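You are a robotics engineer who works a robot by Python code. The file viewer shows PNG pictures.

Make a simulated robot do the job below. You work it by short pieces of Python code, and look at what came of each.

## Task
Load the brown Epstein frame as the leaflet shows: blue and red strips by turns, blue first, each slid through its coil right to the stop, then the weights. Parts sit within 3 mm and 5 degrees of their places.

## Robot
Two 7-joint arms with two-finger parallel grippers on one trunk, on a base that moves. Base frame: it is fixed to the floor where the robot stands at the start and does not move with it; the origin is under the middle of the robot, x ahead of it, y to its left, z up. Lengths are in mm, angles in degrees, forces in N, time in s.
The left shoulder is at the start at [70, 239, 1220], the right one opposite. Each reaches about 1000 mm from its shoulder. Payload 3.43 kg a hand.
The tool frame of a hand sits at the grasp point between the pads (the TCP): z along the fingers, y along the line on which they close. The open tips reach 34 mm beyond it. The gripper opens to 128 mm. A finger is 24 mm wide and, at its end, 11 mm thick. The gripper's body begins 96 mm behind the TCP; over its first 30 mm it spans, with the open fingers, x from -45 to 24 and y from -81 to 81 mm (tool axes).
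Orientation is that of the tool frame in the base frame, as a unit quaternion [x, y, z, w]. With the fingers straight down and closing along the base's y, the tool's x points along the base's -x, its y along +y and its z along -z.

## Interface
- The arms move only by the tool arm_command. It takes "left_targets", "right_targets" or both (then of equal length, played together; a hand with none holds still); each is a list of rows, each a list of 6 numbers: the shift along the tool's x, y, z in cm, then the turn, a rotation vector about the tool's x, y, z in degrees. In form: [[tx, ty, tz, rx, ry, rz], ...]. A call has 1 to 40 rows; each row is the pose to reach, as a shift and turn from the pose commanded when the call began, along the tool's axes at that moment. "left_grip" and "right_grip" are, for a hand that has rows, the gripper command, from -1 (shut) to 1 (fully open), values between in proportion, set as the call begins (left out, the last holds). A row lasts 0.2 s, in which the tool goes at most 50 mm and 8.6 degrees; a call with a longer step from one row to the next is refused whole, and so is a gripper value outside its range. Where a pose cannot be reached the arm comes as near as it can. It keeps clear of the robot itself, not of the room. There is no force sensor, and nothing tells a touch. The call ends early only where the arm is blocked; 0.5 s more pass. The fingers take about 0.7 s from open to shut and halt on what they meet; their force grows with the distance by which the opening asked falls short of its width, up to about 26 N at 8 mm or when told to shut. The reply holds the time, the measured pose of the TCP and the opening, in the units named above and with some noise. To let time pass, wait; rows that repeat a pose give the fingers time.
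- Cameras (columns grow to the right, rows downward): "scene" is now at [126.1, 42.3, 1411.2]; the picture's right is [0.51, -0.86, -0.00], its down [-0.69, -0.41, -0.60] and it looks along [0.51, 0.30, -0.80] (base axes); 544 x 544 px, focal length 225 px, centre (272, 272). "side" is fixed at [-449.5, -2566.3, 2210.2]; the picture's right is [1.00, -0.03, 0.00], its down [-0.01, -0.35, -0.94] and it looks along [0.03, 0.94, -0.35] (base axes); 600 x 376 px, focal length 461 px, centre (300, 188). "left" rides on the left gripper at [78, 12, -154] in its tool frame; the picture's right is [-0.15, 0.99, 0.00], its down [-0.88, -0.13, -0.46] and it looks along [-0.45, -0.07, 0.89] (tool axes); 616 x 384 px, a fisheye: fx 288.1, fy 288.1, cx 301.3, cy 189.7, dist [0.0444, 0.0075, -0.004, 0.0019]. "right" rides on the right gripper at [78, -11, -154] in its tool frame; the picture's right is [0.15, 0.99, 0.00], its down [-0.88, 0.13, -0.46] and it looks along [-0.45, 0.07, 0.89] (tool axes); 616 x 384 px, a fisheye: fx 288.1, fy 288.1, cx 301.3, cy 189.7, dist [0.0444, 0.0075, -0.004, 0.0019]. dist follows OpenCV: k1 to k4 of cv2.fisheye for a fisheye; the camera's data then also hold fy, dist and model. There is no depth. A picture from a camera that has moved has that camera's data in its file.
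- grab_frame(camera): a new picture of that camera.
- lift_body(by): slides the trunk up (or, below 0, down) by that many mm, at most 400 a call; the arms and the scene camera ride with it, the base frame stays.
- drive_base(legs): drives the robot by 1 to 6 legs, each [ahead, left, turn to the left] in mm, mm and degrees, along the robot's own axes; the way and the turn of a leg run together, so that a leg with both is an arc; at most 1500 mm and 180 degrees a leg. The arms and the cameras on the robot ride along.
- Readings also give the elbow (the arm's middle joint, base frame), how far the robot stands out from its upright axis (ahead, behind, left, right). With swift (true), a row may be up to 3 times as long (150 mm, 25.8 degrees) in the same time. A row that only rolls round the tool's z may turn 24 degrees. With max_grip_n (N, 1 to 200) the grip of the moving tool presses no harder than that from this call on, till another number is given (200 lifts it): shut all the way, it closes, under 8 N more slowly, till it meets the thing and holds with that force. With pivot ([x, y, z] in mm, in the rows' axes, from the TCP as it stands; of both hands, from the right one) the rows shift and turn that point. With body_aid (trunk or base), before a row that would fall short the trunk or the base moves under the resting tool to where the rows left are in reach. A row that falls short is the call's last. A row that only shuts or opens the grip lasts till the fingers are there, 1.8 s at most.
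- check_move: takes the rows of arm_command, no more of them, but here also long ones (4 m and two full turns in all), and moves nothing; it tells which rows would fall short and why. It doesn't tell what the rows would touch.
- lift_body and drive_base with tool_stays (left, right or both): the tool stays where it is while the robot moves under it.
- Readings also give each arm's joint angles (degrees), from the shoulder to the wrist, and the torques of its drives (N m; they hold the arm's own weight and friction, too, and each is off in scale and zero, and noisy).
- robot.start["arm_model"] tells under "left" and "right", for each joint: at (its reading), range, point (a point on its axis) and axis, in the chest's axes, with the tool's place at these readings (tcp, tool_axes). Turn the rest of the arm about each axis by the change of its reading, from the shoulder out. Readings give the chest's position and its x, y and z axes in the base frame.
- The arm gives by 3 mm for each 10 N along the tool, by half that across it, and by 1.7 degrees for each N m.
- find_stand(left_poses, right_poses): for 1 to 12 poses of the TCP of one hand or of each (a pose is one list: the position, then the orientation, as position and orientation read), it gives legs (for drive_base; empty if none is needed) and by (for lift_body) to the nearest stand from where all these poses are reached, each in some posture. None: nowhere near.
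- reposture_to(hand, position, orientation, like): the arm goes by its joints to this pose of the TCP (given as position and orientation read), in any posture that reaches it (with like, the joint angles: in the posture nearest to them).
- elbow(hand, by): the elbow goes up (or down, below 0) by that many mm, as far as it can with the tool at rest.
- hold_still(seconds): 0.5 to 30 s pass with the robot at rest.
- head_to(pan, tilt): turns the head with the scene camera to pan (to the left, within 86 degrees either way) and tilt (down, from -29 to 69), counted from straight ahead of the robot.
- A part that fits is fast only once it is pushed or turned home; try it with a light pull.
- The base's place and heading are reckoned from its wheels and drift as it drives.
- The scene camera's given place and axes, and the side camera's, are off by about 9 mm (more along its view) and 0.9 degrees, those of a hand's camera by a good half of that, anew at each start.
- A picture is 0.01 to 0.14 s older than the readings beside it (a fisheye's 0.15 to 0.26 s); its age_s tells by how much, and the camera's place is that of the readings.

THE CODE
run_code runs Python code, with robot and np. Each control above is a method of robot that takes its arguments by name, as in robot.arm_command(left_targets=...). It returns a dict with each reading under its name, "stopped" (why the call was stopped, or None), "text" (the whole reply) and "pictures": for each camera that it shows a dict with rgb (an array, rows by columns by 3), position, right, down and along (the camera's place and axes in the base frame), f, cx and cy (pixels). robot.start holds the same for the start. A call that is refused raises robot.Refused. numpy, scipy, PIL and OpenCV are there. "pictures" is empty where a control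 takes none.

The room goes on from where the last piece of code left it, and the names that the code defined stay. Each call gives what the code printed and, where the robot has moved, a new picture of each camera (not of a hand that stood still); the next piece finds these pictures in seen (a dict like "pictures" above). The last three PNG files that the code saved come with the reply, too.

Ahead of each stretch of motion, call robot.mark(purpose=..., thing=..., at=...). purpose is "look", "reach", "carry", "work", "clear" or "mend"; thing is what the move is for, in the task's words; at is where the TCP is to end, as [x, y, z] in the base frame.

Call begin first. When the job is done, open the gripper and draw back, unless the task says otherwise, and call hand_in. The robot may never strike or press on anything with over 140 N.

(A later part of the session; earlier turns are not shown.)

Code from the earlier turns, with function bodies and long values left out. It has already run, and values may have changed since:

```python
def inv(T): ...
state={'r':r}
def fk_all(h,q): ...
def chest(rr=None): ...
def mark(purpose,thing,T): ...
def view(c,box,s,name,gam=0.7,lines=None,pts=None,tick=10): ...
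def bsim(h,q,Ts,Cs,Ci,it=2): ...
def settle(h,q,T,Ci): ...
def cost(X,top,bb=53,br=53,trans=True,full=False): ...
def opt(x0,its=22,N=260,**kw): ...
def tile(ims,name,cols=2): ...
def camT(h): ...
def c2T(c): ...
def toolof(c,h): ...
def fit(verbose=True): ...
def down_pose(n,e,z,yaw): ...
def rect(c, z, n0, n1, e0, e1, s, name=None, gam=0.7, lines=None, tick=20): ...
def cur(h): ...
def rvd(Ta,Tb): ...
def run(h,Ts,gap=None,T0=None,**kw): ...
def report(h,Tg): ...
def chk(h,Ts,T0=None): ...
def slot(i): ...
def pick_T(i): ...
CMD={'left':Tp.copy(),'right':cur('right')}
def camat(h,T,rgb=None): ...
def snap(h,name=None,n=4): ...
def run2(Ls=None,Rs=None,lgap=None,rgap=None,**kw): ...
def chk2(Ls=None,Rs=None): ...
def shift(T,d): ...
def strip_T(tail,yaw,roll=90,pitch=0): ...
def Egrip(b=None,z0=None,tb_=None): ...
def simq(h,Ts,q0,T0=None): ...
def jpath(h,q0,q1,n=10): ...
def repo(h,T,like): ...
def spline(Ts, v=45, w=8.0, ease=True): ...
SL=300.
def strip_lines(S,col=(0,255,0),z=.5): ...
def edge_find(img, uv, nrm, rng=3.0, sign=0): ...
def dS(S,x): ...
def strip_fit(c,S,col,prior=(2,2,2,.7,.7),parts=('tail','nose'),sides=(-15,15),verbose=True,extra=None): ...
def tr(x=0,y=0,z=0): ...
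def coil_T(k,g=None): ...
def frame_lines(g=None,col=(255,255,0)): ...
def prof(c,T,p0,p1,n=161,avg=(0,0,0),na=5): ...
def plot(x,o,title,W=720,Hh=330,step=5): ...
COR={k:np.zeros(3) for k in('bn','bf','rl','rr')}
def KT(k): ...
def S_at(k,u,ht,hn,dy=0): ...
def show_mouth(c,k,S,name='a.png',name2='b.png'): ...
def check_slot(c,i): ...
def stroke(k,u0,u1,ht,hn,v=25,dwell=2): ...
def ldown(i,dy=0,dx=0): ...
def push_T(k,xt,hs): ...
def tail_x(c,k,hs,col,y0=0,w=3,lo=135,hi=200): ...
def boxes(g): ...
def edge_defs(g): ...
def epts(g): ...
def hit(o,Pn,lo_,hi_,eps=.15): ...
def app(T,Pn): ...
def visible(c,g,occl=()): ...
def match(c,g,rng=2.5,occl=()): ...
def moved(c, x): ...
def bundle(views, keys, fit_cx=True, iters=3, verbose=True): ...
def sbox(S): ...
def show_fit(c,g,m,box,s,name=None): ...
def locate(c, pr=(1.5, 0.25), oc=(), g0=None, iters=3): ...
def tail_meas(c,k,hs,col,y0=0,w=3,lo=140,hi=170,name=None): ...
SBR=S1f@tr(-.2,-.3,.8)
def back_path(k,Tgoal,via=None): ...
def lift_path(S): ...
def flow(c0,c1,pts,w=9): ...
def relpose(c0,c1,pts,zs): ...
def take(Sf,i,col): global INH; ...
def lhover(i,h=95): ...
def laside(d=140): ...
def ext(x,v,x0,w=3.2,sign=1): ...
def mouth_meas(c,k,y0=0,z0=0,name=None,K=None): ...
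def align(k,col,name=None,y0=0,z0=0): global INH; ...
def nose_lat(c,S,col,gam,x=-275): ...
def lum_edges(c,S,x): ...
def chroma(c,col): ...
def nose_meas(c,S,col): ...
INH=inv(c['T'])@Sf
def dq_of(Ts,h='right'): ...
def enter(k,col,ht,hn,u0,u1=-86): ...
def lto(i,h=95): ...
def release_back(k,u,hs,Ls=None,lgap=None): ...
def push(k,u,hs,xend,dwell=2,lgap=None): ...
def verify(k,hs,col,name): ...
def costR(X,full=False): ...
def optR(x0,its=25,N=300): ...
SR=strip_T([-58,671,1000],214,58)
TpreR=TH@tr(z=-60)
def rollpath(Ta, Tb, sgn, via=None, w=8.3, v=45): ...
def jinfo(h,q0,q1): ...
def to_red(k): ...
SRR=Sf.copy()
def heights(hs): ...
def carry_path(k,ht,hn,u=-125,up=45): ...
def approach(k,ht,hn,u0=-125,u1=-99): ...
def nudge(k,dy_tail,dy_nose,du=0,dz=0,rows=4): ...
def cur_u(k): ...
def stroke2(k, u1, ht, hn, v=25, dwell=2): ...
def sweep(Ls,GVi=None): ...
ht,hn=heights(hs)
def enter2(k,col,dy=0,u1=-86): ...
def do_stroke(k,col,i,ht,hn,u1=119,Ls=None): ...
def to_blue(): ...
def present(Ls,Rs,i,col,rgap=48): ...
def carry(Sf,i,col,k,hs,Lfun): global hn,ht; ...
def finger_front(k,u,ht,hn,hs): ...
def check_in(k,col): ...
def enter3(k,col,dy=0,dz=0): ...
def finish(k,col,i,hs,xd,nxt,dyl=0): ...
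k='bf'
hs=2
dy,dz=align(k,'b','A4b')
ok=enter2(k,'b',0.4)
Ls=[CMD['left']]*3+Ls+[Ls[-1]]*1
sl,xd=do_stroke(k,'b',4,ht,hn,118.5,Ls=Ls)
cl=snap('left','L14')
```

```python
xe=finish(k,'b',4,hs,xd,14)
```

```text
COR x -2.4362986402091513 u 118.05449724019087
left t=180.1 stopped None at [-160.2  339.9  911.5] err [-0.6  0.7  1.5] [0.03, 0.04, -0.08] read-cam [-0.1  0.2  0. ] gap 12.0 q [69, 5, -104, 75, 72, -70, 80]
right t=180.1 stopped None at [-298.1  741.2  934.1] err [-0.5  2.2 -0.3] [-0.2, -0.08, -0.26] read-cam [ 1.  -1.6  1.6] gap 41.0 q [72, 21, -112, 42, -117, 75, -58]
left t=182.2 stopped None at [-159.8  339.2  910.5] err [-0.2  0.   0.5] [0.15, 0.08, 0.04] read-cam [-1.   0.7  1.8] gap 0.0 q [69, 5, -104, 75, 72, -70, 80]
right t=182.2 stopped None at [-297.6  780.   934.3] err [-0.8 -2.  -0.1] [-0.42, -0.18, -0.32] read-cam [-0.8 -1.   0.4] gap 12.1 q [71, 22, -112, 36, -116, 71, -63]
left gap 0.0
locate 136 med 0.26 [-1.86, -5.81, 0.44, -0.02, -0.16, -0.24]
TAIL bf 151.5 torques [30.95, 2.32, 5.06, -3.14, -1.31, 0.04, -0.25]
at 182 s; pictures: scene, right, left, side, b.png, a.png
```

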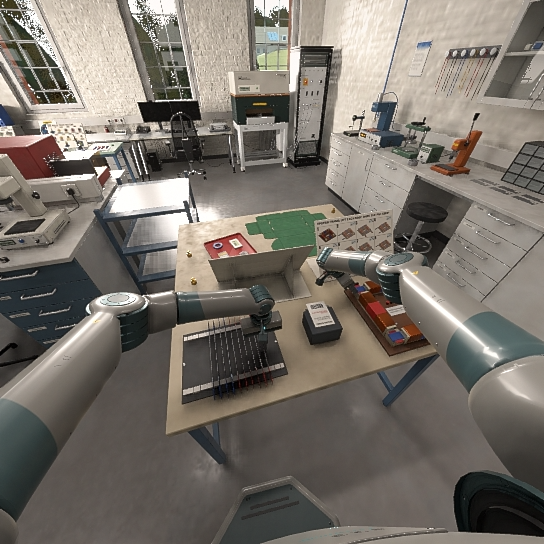

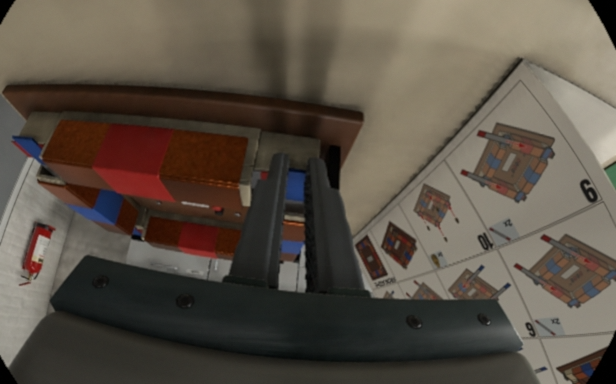

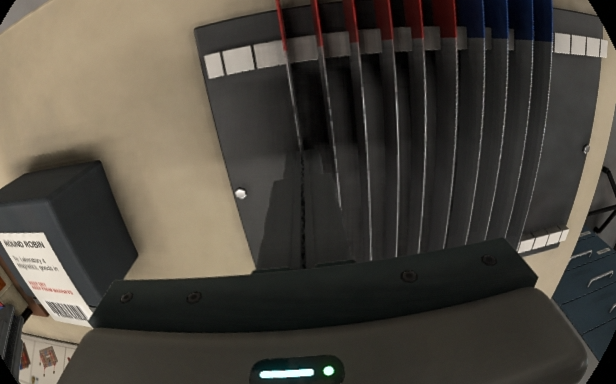

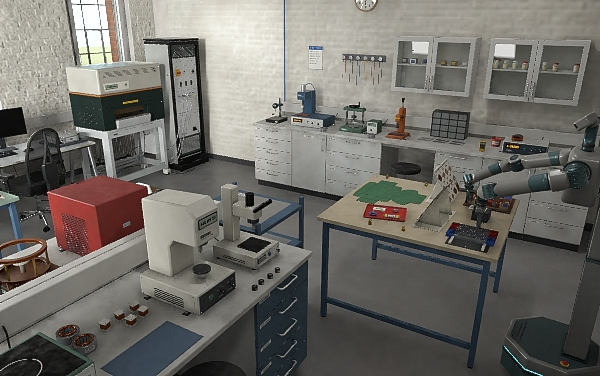

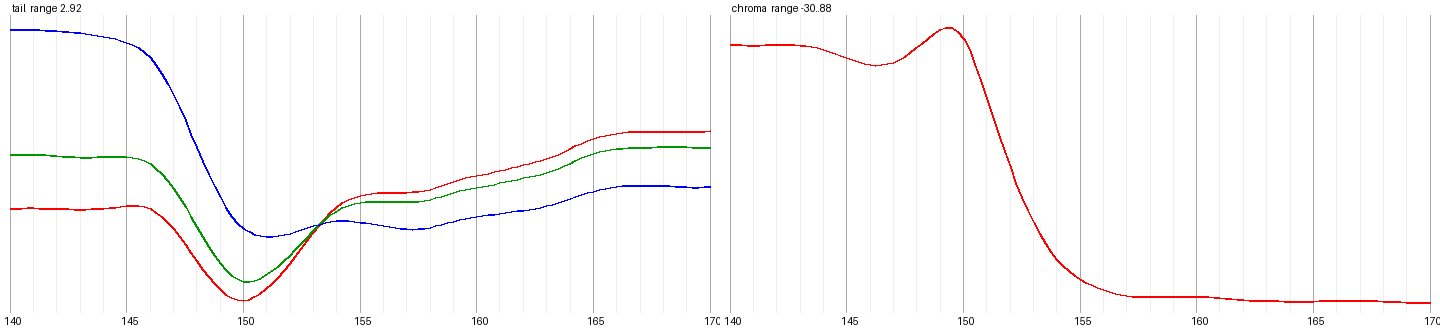

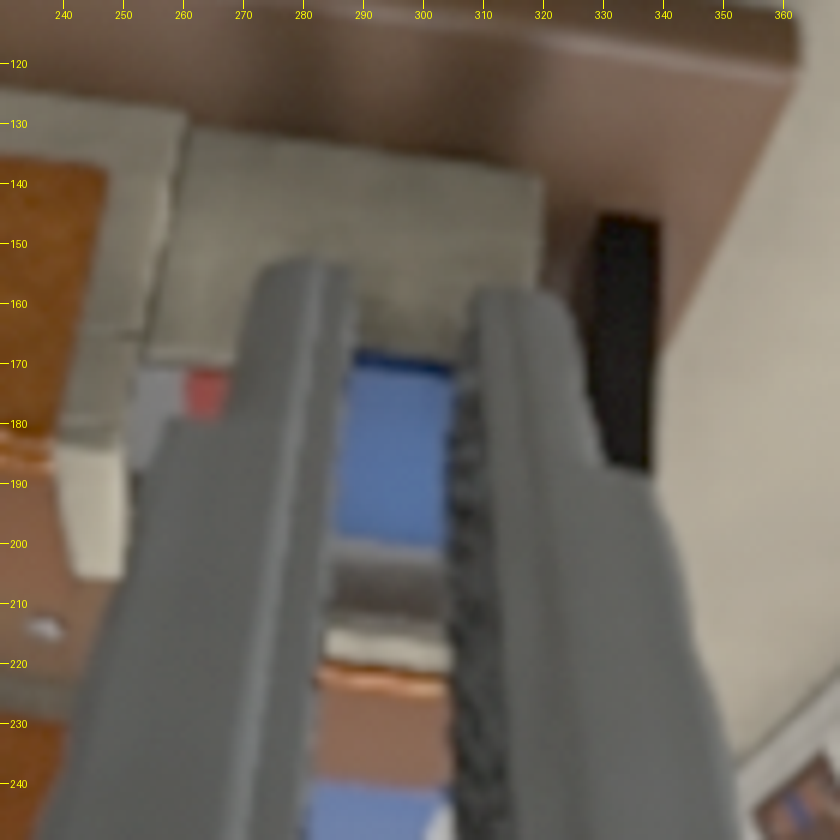

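```python
def fit_handover(i,col):
    c=snap('right','H%d'%i);c['gap']=48;S0=SBR if col=='b' else SRR
    Sf=strip_fit(c,S0,col,prior=(3,4,3,1,.7));Sf=strip_fit(c,Sf,col,prior=(3,4,3,1,.7))
    print('from nominal',(inv(S0)@Sf)[:3,3],rvd(S0,Sf))
    view(c,(200,60,400,290),4,'a.png',.6,lines=strip_lines(Sf))
    return Sf
to_red('bf')
Sf=fit_handover(14,'r')
```

```text
left t=184.9 stopped None at [-162.1  339.9 1012.5] err [-2.5  0.7  2.5] [0.04, -0.09, -0.06] read-cam [-0.2  0.2  0.5] gap 0.0 q [77, 8, -100, 85, 78, -77, 84]
right t=184.9 stopped None at [-149.4  793.4 1105.6] err [-2.1  1.4  1.2] [-0.07, 0.09, -0.04] read-cam [ 0.7 -1.4  0.6] gap 12.1 q [91, 52, -114, 98, -120, 94, -43]
dev 145 sink 3 lowest tip [-141.  600. 1019.] leftmost [-133.  592. 1020.]
right t=190.0 stopped None at [ -46.1  721.  1053.2] err [-0.1  2.2  0.4] [-0.2, 0.01, -0.12] read-cam [ 0.5 -3.2 -0.6] gap 12.1 q [5, 45, 13, 94, -88, 94, 154]
left t=192.5 stopped None at [-152.   577.3 1017.4] err [ 0.5 -1.3  2.6] [-0.15, -0.3, -0.21] read-cam [-0.5  1.  -1.3] gap 0.0 q [49, -1, -84, 84, 10, -45, 138]
right t=192.5 stopped None at [ -46.5  721.1 1052.8] err [-0.4  2.2  0. ] [-0.25, -0.05, -0.12] read-cam [ 0.5 -3.2 -0.6] gap 48.0 q [5, 45, 12, 94, -88, 94, 154]
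strip fit [2.78, -3.04, -1.3, -0.63, 0.19] rms 0.11 tail [ 2.8 -3.  -1.3] nose [ 2.8  0.2 -0.3] str 47
strip fit [0.23, 0.01, 0.14, -0.0, -0.02] rms 0.11 tail [0.2 0.  0.1] nose [0.2 0.  0.1] str 47
from nominal [ 3.  -3.  -1.2] [ 0.1 -0.2 -0.6]
at 193 s; pictures: scene, right, left, side, a.png
```

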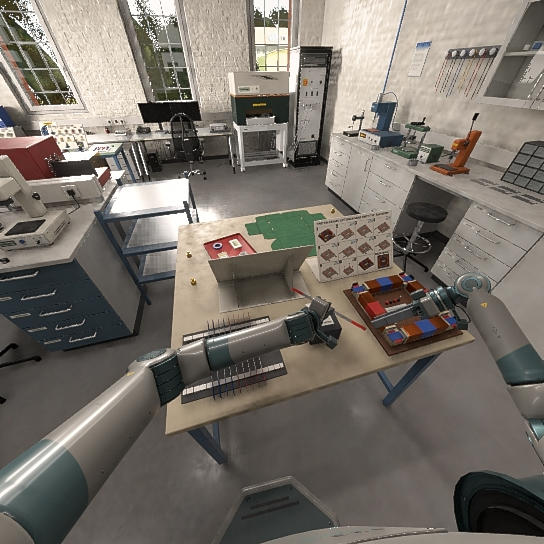

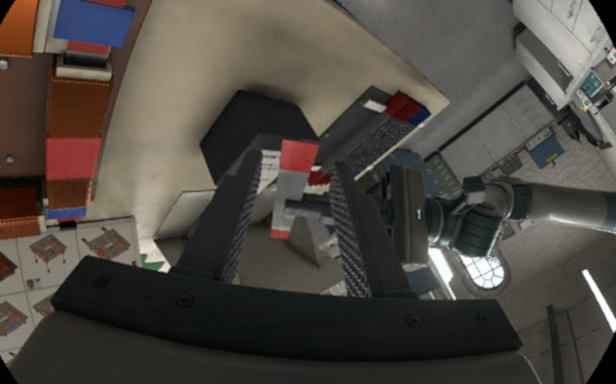

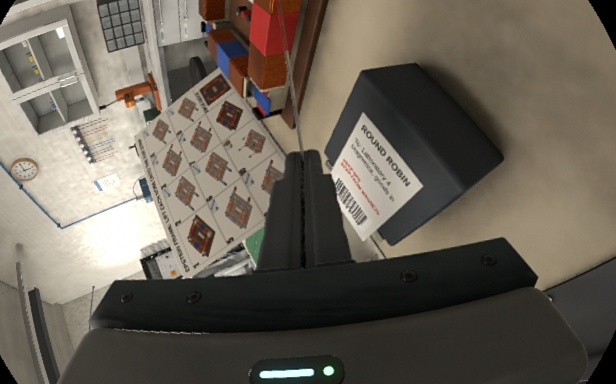

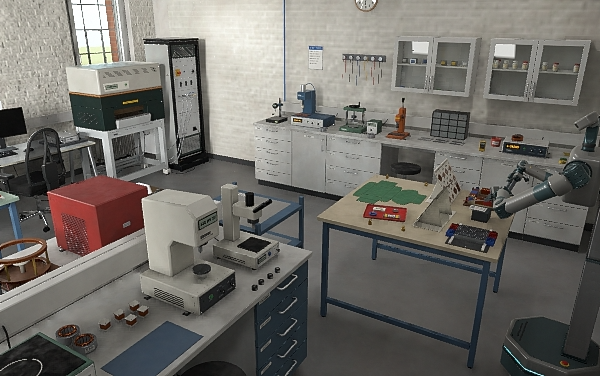

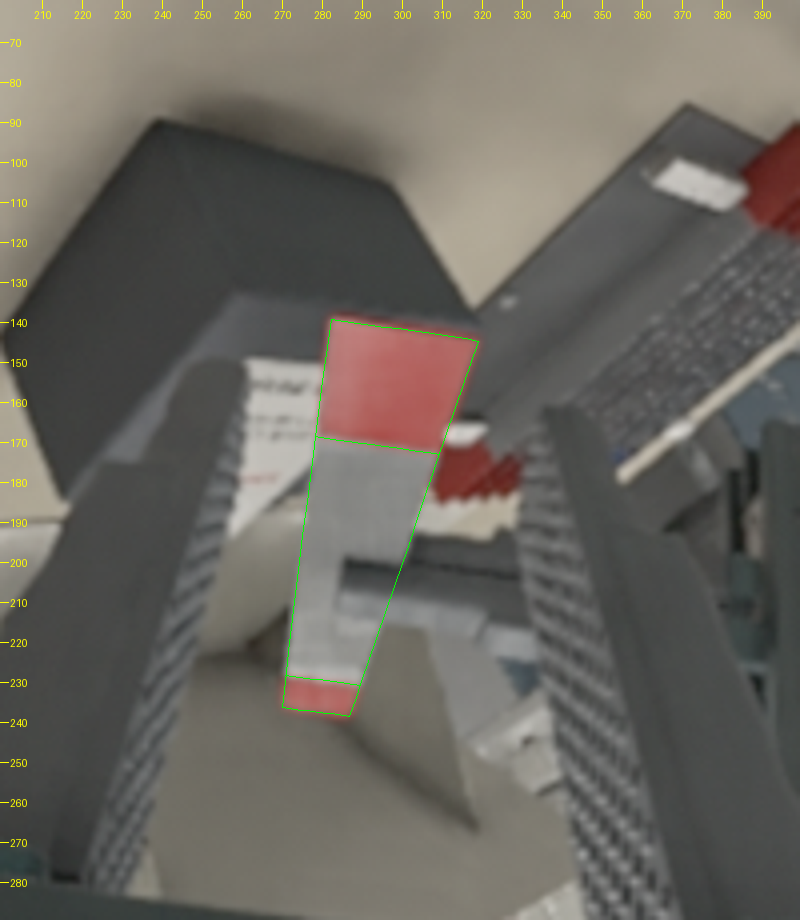

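```python
k='rl';hs=3
print(COR[k])
dy,dz=carry(Sf@tr(z=.5),14,'r',k,hs,lambda:[CMD['left']]+lto(13));print(dy,dz)
print(finger_front(k,118,ht,hn,hs))
cl=snap('left','L13');print(check_slot(cl,13))
```

```text
[-0.5  2.  -0.1]
right t=193.7 stopped None at [ -63.2  677.1 1016.1] err [-1.2  0.3  1. ] [-0.32, 0.1, -0.1] read-cam [ 1.8 -0.3 -0.4] gap 48.0 q [5, 41, 8, 95, -93, 90, 155]
right t=194.3 stopped None at [ -61.9  677.1 1014. ] err [ 0.1  0.4 -1.1] [-0.26, -0.11, -0.47] read-cam [ 0.6 -0.6  1.6] gap 29.4 q [5, 41, 8, 95, -93, 89, 155]
left t=194.8 stopped None at [-150.9  577.7 1015.4] err [ 1.6 -0.9  0.6] [0.16, -0.32, -0.08] read-cam [-2.1  0.4  0.3] gap 12.1 q [49, -1, -84, 84, 9, -45, 138]
strip fit [0.09, -0.27, 0.85, -0.48, -0.27] rms 0.24 tail [ 0.1 -0.3  0.9] nose [ 0.1  2.2 -0.6] str 39
[[ -67.  686.  992. -317.  521.  987.]
 [   8.  717.  983. -261.  585.  971.]
 [  89.  744.  979. -195.  649.  964.]
 [ 171.  771.  974. -123.  715.  962.]
 [ 253.  798.  970.  -46.  781.  966.]
 [ 291.  813.  927.   -9.  819.  929.]
 [ 265.  814.  913.  -35.  819.  915.]
 [ 252.  814.  913.  -48.  819.  915.]
 [ 252.  814.  913.  -48.  819.  915.]]
left t=198.3 stopped None at [-160.6  319.  1007.8] err [-0.6  0.8  2.8] [0.22, 0.15, 0.14] read-cam [ 0.3 -0.3 -1.5] gap 12.1 q [78, 10, -103, 87, 79, -74, 85]
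right t=198.3 stopped None at [252.6 813.8 927. ] err [ 0.6 -0.6 -0.3] [-0.05, -0.16, 0.07] read-cam [ 0.3 -0.7  0.5] gap 29.3 q [-44, 14, 50, 116, -113, 62, 135]
strip fit [0.02, 0.09, -0.05, 0.27, -0.13] rms 0.23 tail [ 0.   0.1 -0.1] nose [ 0.  -1.3 -0.7] str 28
nose centre -0.22 width 29.2
mouth rl valleys -20.4 23.4 centre 1.50 roof peak 14.7 valley 18.4
nose in coil frame [125.   -1.3   7.2] -> off centre -2.93, underside height 7.54
1.6100906583298122 -0.8395609306349883
finger front below the stack top 151.8, lowest -13.0
slot 13 top edge y [-1. -1. -1.] expected lean -0.9 paint edge 0.8
(np.float64(-1.0047305981064414), np.float64(0.75))
at 198 s; pictures: scene, right, left, side, a.png
```

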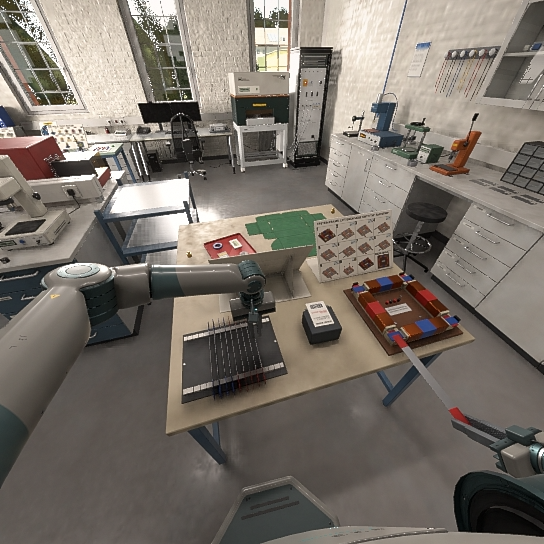

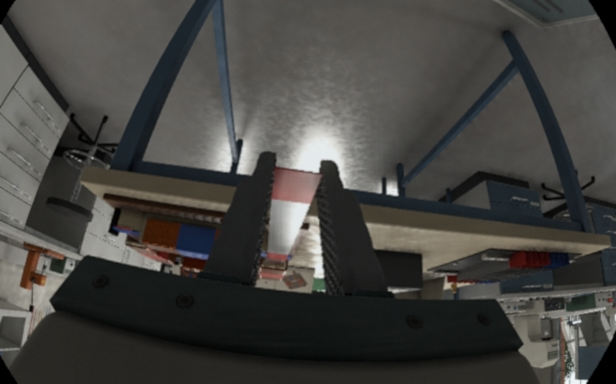

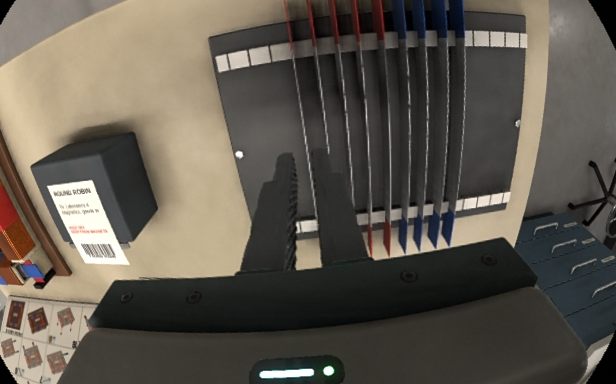

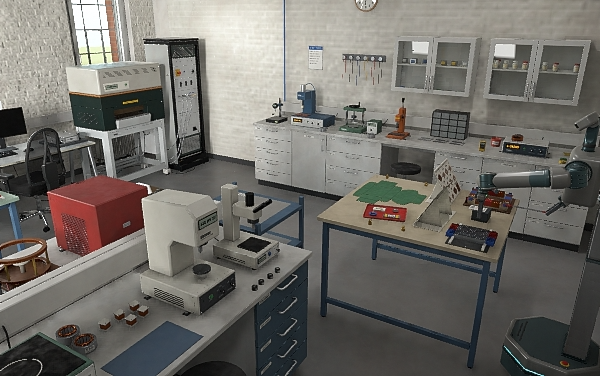

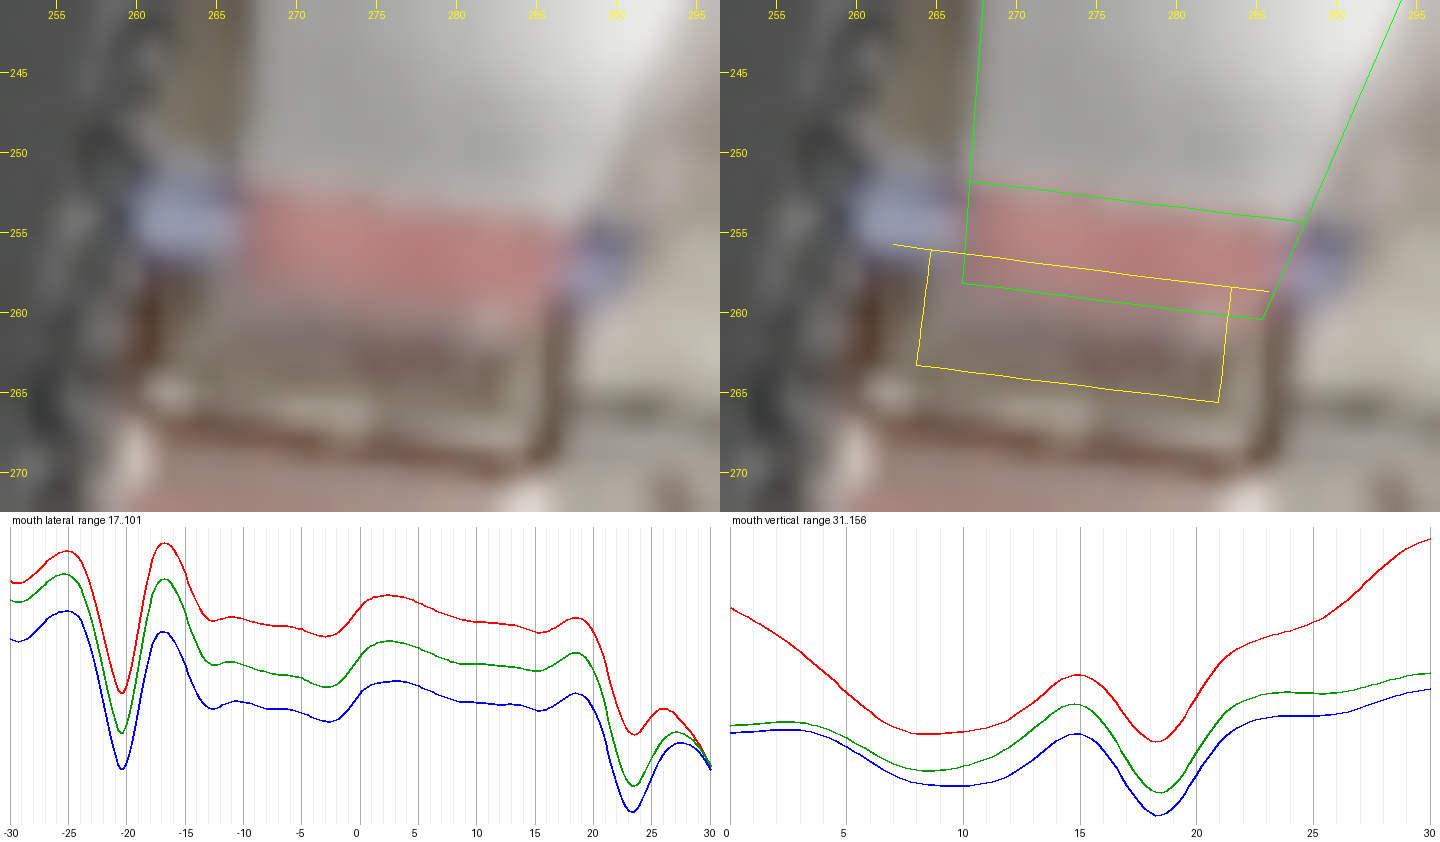

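```python
COR[k][2]+=-.3
approach(k,ht,hn)
dy,dz=align(k,'r','A14b');print(dy,dz)
```

```text
right t=199.6 stopped None at [226.3 815.1 927.2] err [0.2 0.3 0.2] [-0.15, -0.15, 0.28] read-cam [0.7 0.4 0.4] gap 29.3 q [-42, 16, 49, 116, -116, 64, 138]
strip fit [0.63, -0.01, 0.11, -0.08, 0.06] rms 0.27 tail [ 0.6 -0.   0.1] nose [0.6 0.4 0.4] str 29
nose centre 0.42 width 30.8
mouth rl valleys -18.7 24.0 centre 2.62 roof peak 15.8 valley 19.0
nose in coil frame [99.6  0.4  8.3] -> off centre -1.99, underside height 7.83
2.41346125098807 0.011580854847711208
at 200 s; pictures: scene, right, side, a.png
```

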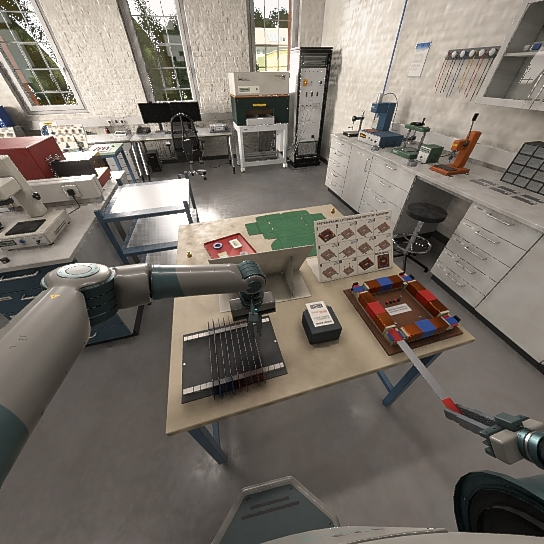

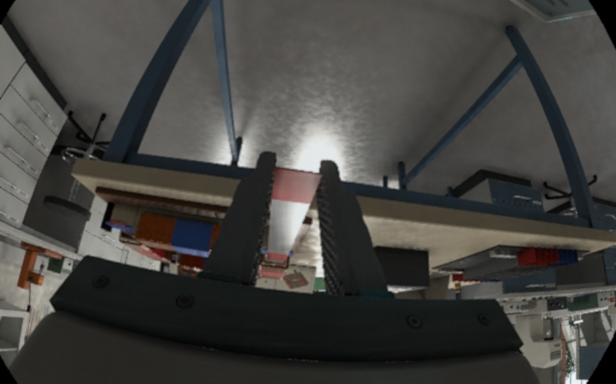

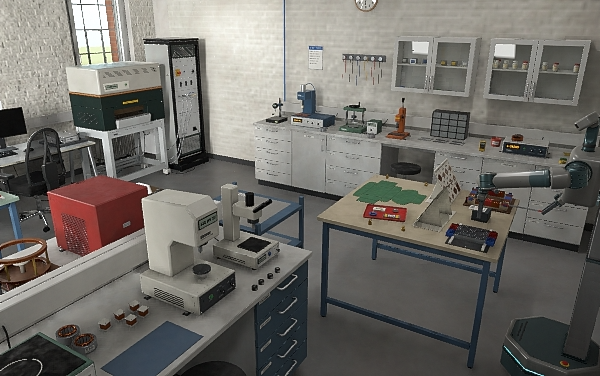

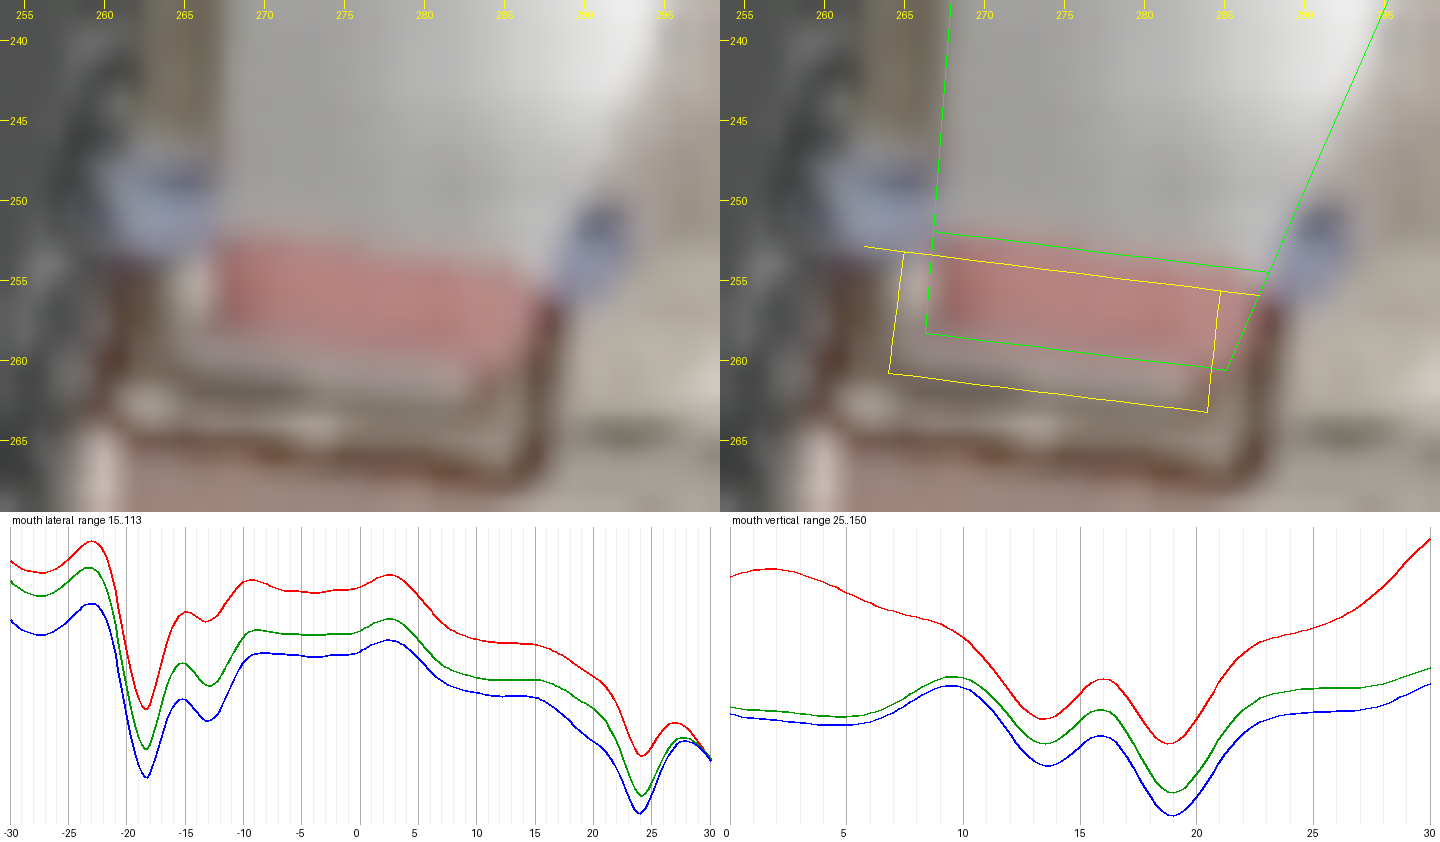

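```python
def jac(k):
    C=chest();q=np.array(state['r']['right_joint angles']);T,pts,axs=fk_all('right',q);T=C@T;pts=app(C,pts);axs=axs@C[:3,:3].T
    K=KT(k);nose=(T@INH@[-SL,0,0,1])[:3];tail=(T@INH)[:3,3]
    sens=np.radians(1)*np.cross(axs,nose-pts)@K[:3,:3]
    J=np.vstack([np.cross(axs,tail-pts).T,axs.T*300])*np.radians(1);Ji=np.linalg.pinv(J)
    dq=lambda v,w:Ji@np.r_[K[:3,:3]@v,K[:3,:3]@w*300]
    return sens,dq
sens,dq=jac('rl')
np.set_printoptions(precision=3,suppress=True)
print('nose y per deg',sens[:,1]);print('nose z per deg',sens[:,2])
print('fwd 10',dq(np.array([-10,0,0]),np.zeros(3)))
print('lat 1',dq(np.array([0,1,0]),np.zeros(3)))
print('yaw nose 1',dq(np.zeros(3),np.array([0,0,-1/300])))
print('up 1',dq(np.array([0,0,1]),np.zeros(3)))
print('pitch nose up 1',dq(np.zeros(3),np.array([0,1/300,0])))
np.set_printoptions(precision=1)
```

```text
nose y per deg [ 0.75   1.614 11.517 -6.075 -3.269 -5.043  3.941]
nose z per deg [ 8.188  3.863  5.509  9.216  4.66  -5.791 -0.026]
fwd 10 [ 1.099  0.493 -0.699  0.013 -1.113  0.338  1.16 ]
lat 1 [ 0.022  0.1    0.048 -0.138  0.097  0.002 -0.062]
yaw nose 1 [ 0.034 -0.088  0.016  0.068 -0.159 -0.017  0.188]
up 1 [-0.044  0.035  0.067  0.132  0.02   0.08   0.119]
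pitch nose up 1 [-0.013 -0.082  0.046 -0.065  0.194 -0.15  -0.229]
at 200 s; pictures: none, as the robot has not moved
```

```python
nudge('rl',0.7,1.9,2.0,0)
dy,dz=align(k,'r','A14c',y0=2);print(dy,dz)
```

```text
right t=200.6 stopped None at [222.  816.6 928. ] err [-2.1  1.1  0.9] [-0.16, -0.18, -0.03] read-cam [ 1.7 -0.4  0.2] gap 29.3 q [-41, 16, 49, 117, -116, 64, 139]
cmd [0.5, 0.23, 1.77] [0.0, 0.29, -0.36] 
fk  [0.3, 0.54, 2.14] [0.12, 0.21, -0.03] [0.2, -0.3, 0.5, 0.2, 0.1, 0.4, -0.3] 
cam [-0.03, 0.76, 2.51] [0.03, 0.26, -0.1]
strip fit [-0.22, 0.09, 0.05, 0.15, -0.03] rms 0.26 tail [-0.2  0.1  0. ] nose [-0.2 -0.7 -0.1] str 30
nose centre 0.09 width 29.9
mouth rl valleys -20.5 22.8 centre 1.15 roof peak 15.3 valley 18.4
nose in coil frame [97.4  1.7  8.2] -> off centre 0.54, underside height 8.27
1.1056364517667419 -0.5557187595988538
at 201 s; pictures: scene, side, a.png
```

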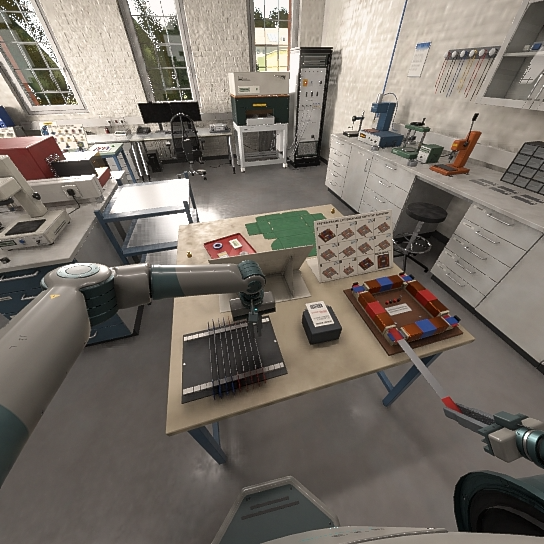

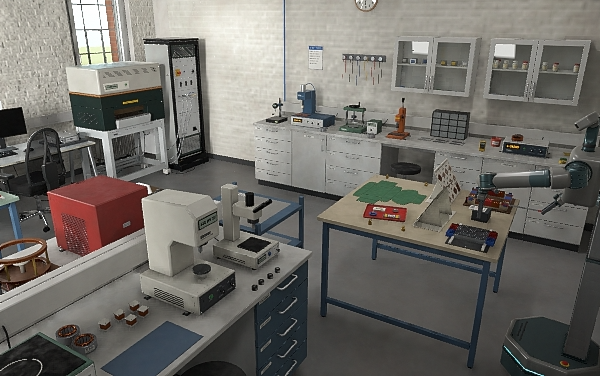

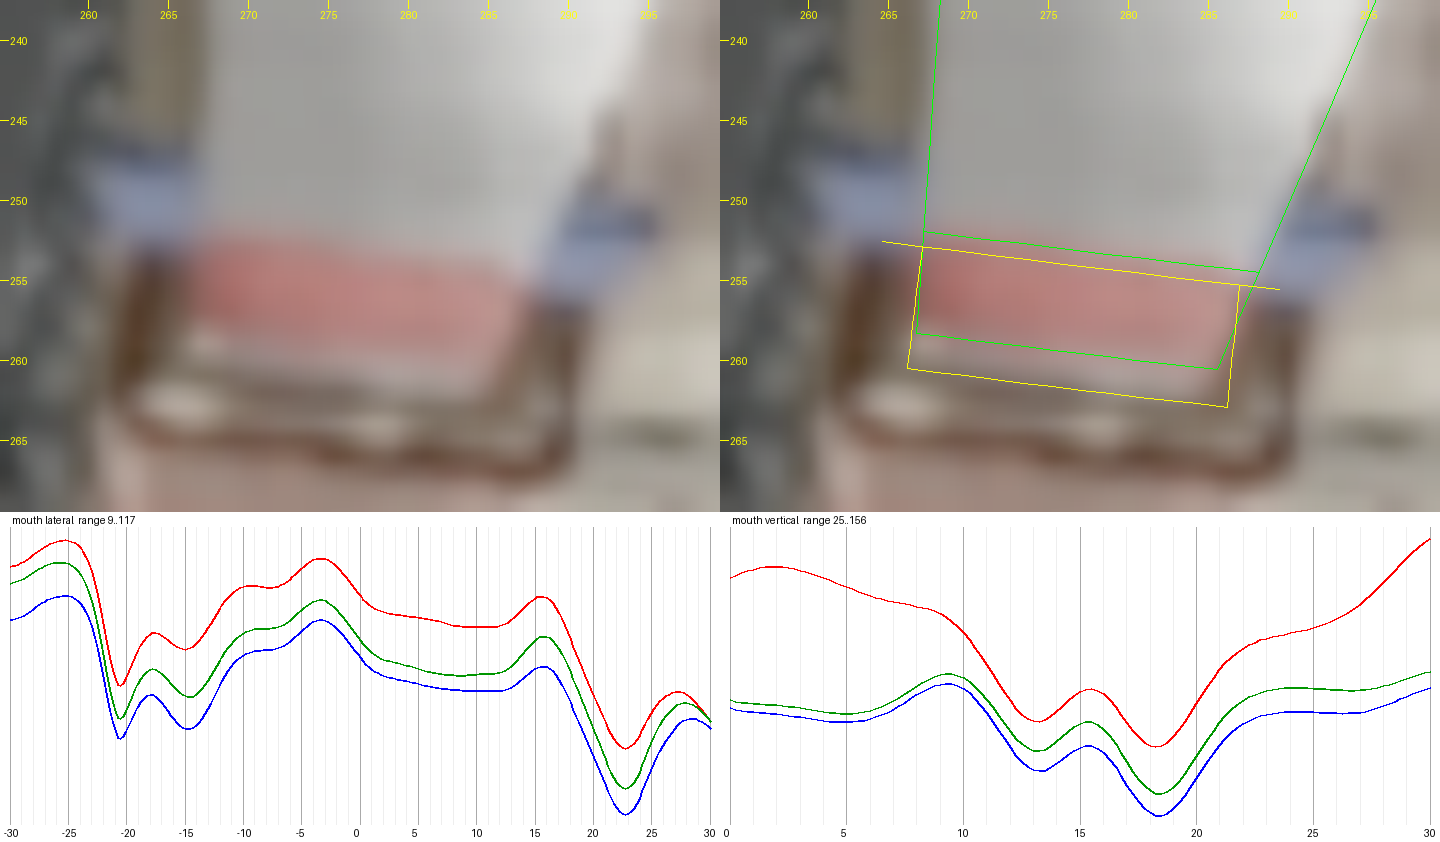

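```python
ok=enter2(k,'r',0);print(ok)
COR[k][1]+=1.0;COR[k][2]+=-.3
if ok: sl,xd=do_stroke(k,'r',14,ht,hn,118)
```

```text
right t=201.7 stopped None at [213.3 814.4 927.6] err [ 0.6 -1.3  0.5] [-0.17, -0.21, 0.02] read-cam [ 1.1 -0.1 -0.3] gap 29.3 q [-40, 16, 48, 117, -118, 64, 140]
strip fit [0.25, -0.08, -0.55, -0.06, 0.81] rms 0.27 tail [ 0.2 -0.1 -0.5] nose [0.3 0.3 3.7] str 21
mouth rl valleys -19.8 23.8 centre 2.02 roof peak 16.3 valley 19.3
slip 0.2 lag 1.2 [-8.15, 7.78, 7.69, 9.3, 0.32, -1.13, -0.21]
True
right t=204.2 stopped None at [  9.5 820.  926.4] err [ 0.8  0.5 -0.2] [-0.05, -0.19, -0.12] read-cam [0.3 0.2 0.7] gap 29.2 q [-14, 24, 31, 108, -135, 70, 154]
strip fit [-0.54, 0.01, -0.19, 0.05, 0.09] rms 0.20 tail [-0.5  0.  -0.2] nose [-0.5 -0.2  0.3] str 25
slip [-0.5  0.  -0.2]
locate 113 med 0.24 [2.97, -2.87, 0.2, -0.05, 0.06, -0.18]
real tail [184.    0.2   5.4] nose [-116.     0.8    8.1] [4.09, 11.23, 6.71, 10.07, 0.19, -1.07, -0.24]
at 204 s; pictures: scene, right, side, b.png, a.png
```

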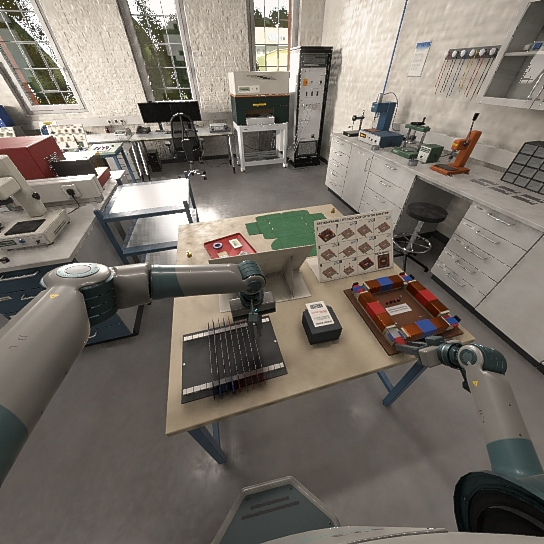

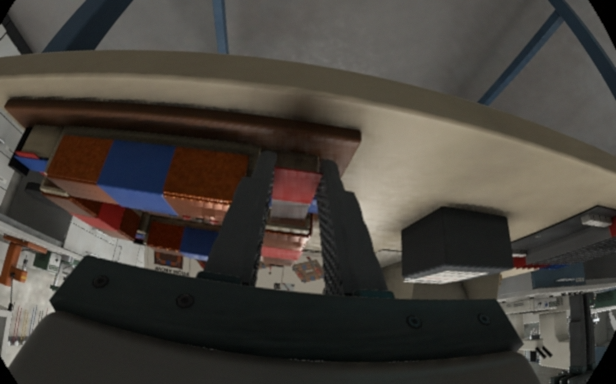

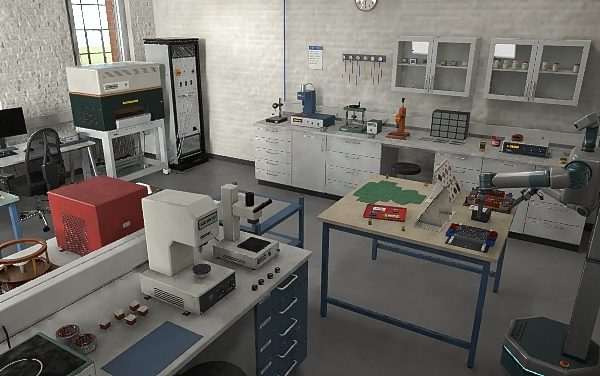

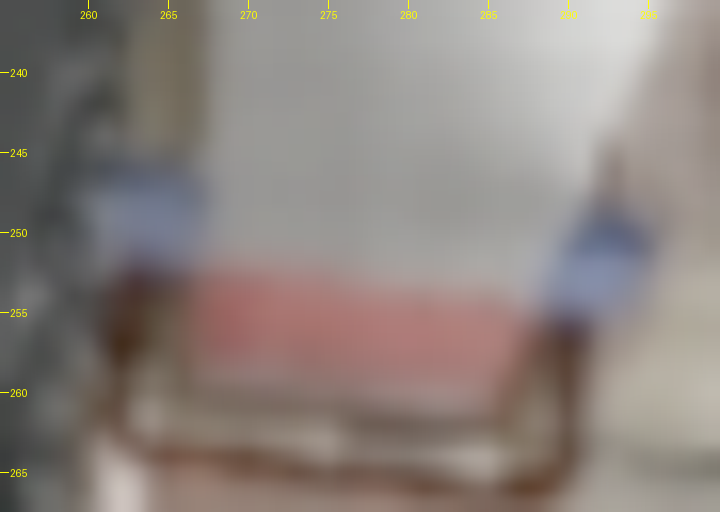

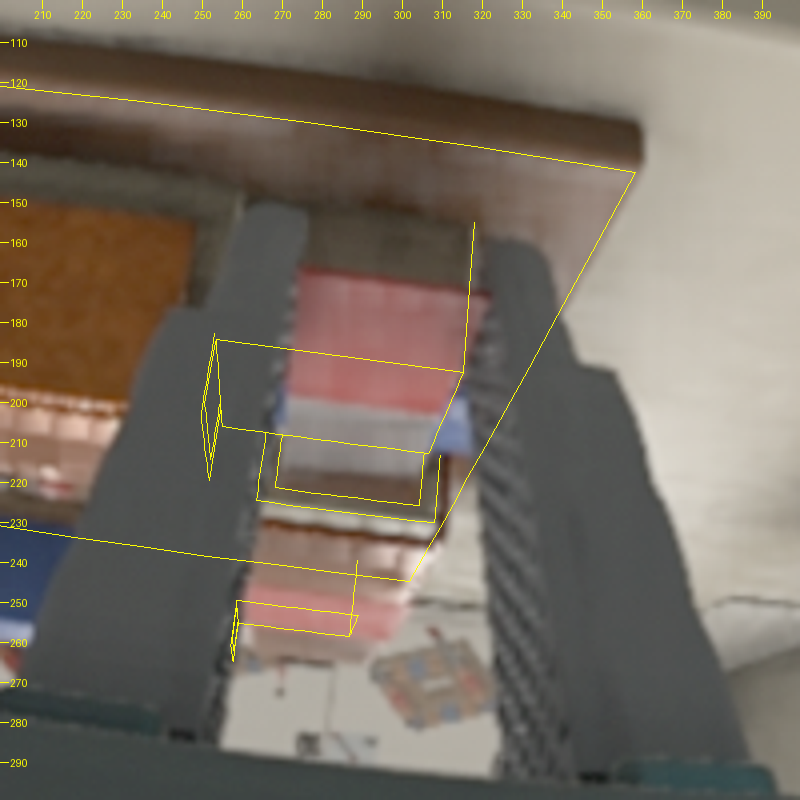

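```python
xd2=xd.copy();xd2[0]=1.7
xe=finish(k,'r',14,hs,xd2,13)
```

```text
COR x -2.0498465651321567 u 116.44444928627644
left t=205.7 stopped None at [-161.3  319.3  911.1] err [-1.4  1.1  1.1] [0.08, 0.05, 0.16] read-cam [0.1 0.7 0.1] gap 12.1 q [71, 7, -106, 78, 74, -68, 81]
right t=205.7 stopped None at [ 38.1 818.7 935.8] err [ 0.5 -0.2  0.4] [-0.31, -0.0, -0.04] read-cam [ 0.2 -0.7  0.1] gap 41.1 q [-18, 24, 34, 111, -133, 71, 154]
left t=208.6 stopped None at [-161.1  318.8  911.2] err [-1.1  0.6  1.2] [-0.01, 0.06, 0.12] read-cam [0.  0.7 0.1] gap 0.0 q [71, 7, -106, 77, 74, -68, 81]
right t=208.6 stopped None at [ -4.1 820.1 938. ] err [2.8 0.5 2.6] [0.05, -0.73, 0.02] read-cam [ 1.1 -0.5 -0.3] gap 12.2 q [-12, 25, 30, 108, -137, 73, 156]
left gap 0.0
locate 144 med 0.24 [2.54, -2.6, 1.95, 0.21, -0.26, -0.04]
TAIL rl 151.5 torques [8.1, 11.15, 4.82, 9.49, 0.37, -2.2, -0.19]
at 209 s; pictures: scene, right, left, side, b.png, a.png
```

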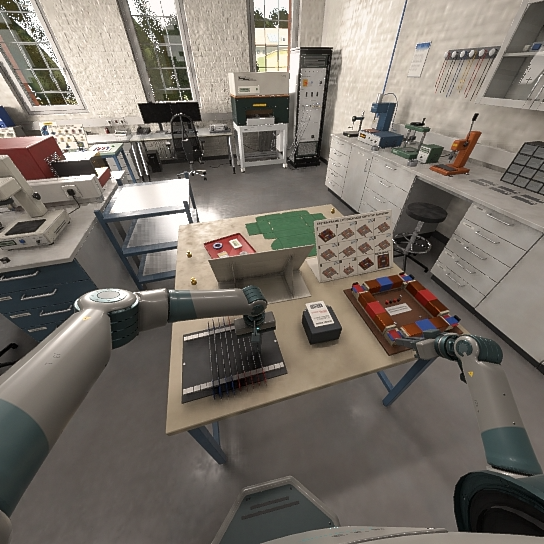

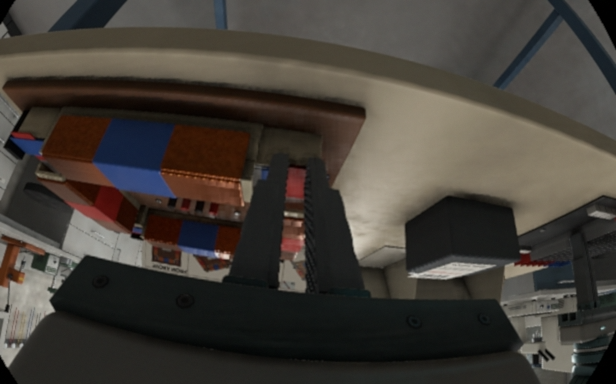

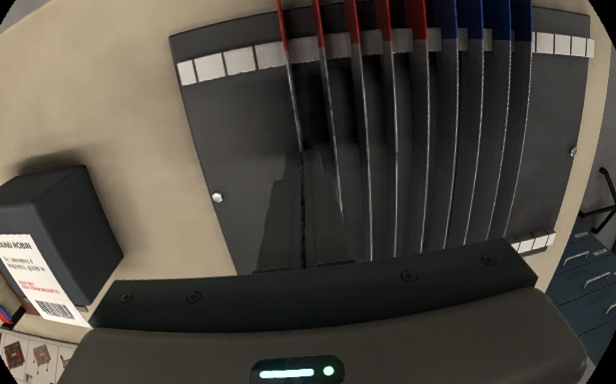

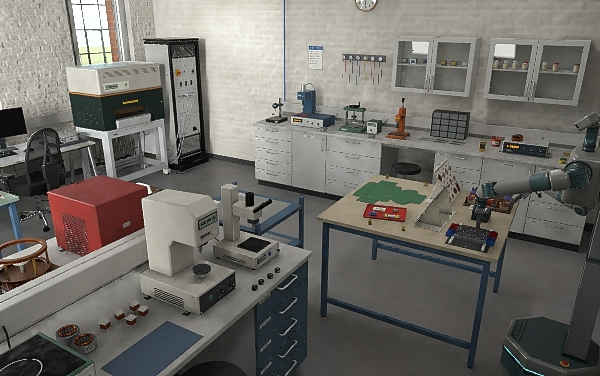

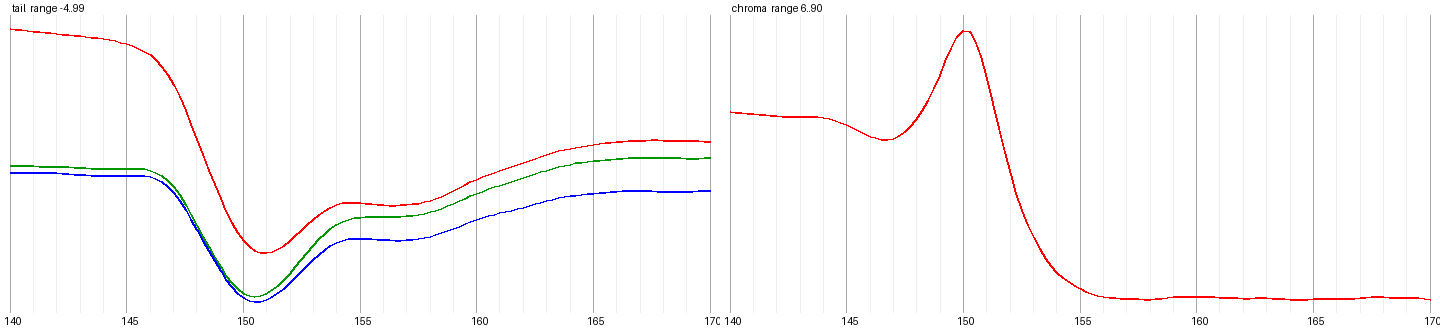

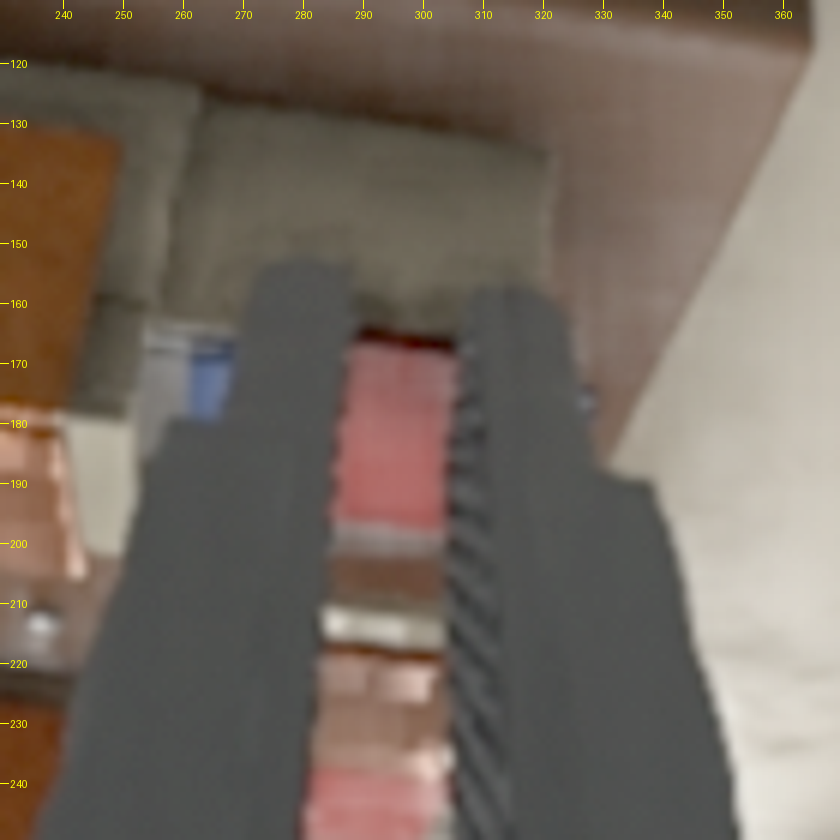

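```python
mark('reach','tail of red strip 13',SR@Egrip())
Rs=back_path('rl',TpreR);Ls=lift_path(SR);print(len(Rs),len(Ls),simq('right',Rs,state['r']['right_joint angles']))
sw=sweep(Ls);print(sw[:,-2:].T)
Sf=present(Ls,Rs,13,'r')
```

```text
10 11 (array([  8.,  39.,  18.,  93., -95., 102., 154.]), 12, np.float64(0.0), array([ 319.,  760., 1112.]))
[[889. 929. 945. 961. 969. 969. 972. 976. 981. 988. 992.]
 [  0.   0.   0.   0.   0.   0. 977. 980. 984. 989. 992.]]
left t=212.2 stopped None at [-152.5  575.5 1016.6] err [ 0.  -3.1  1.8] [-0.09, -0.04, 0.1] read-cam [-1.2  2.3 -0.3] gap 0.0 q [50, -1, -85, 84, 9, -45, 140]
right t=212.2 stopped None at [ -46.2  717.5 1053.6] err [-0.2 -1.3  0.8] [0.08, -0.18, -0.25] read-cam [ 0.3 -0.4 -0.4] gap 47.9 q [6, 42, 16, 94, -92, 98, 154]
strip fit [0.95, 2.05, -0.91, 0.23, 0.18] rms 0.10 tail [ 0.9  2.1 -0.9] nose [1.  0.9 0. ] str 47
strip fit [0.04, 0.01, 0.02, 0.0, 0.0] rms 0.10 tail [0. 0. 0.] nose [ 0. -0.  0.] str 47
from nominal [ 1.   2.1 -0.9] [-0.2  0.2  0.1]
at 212 s; pictures: scene, right, left, side, a.png
```

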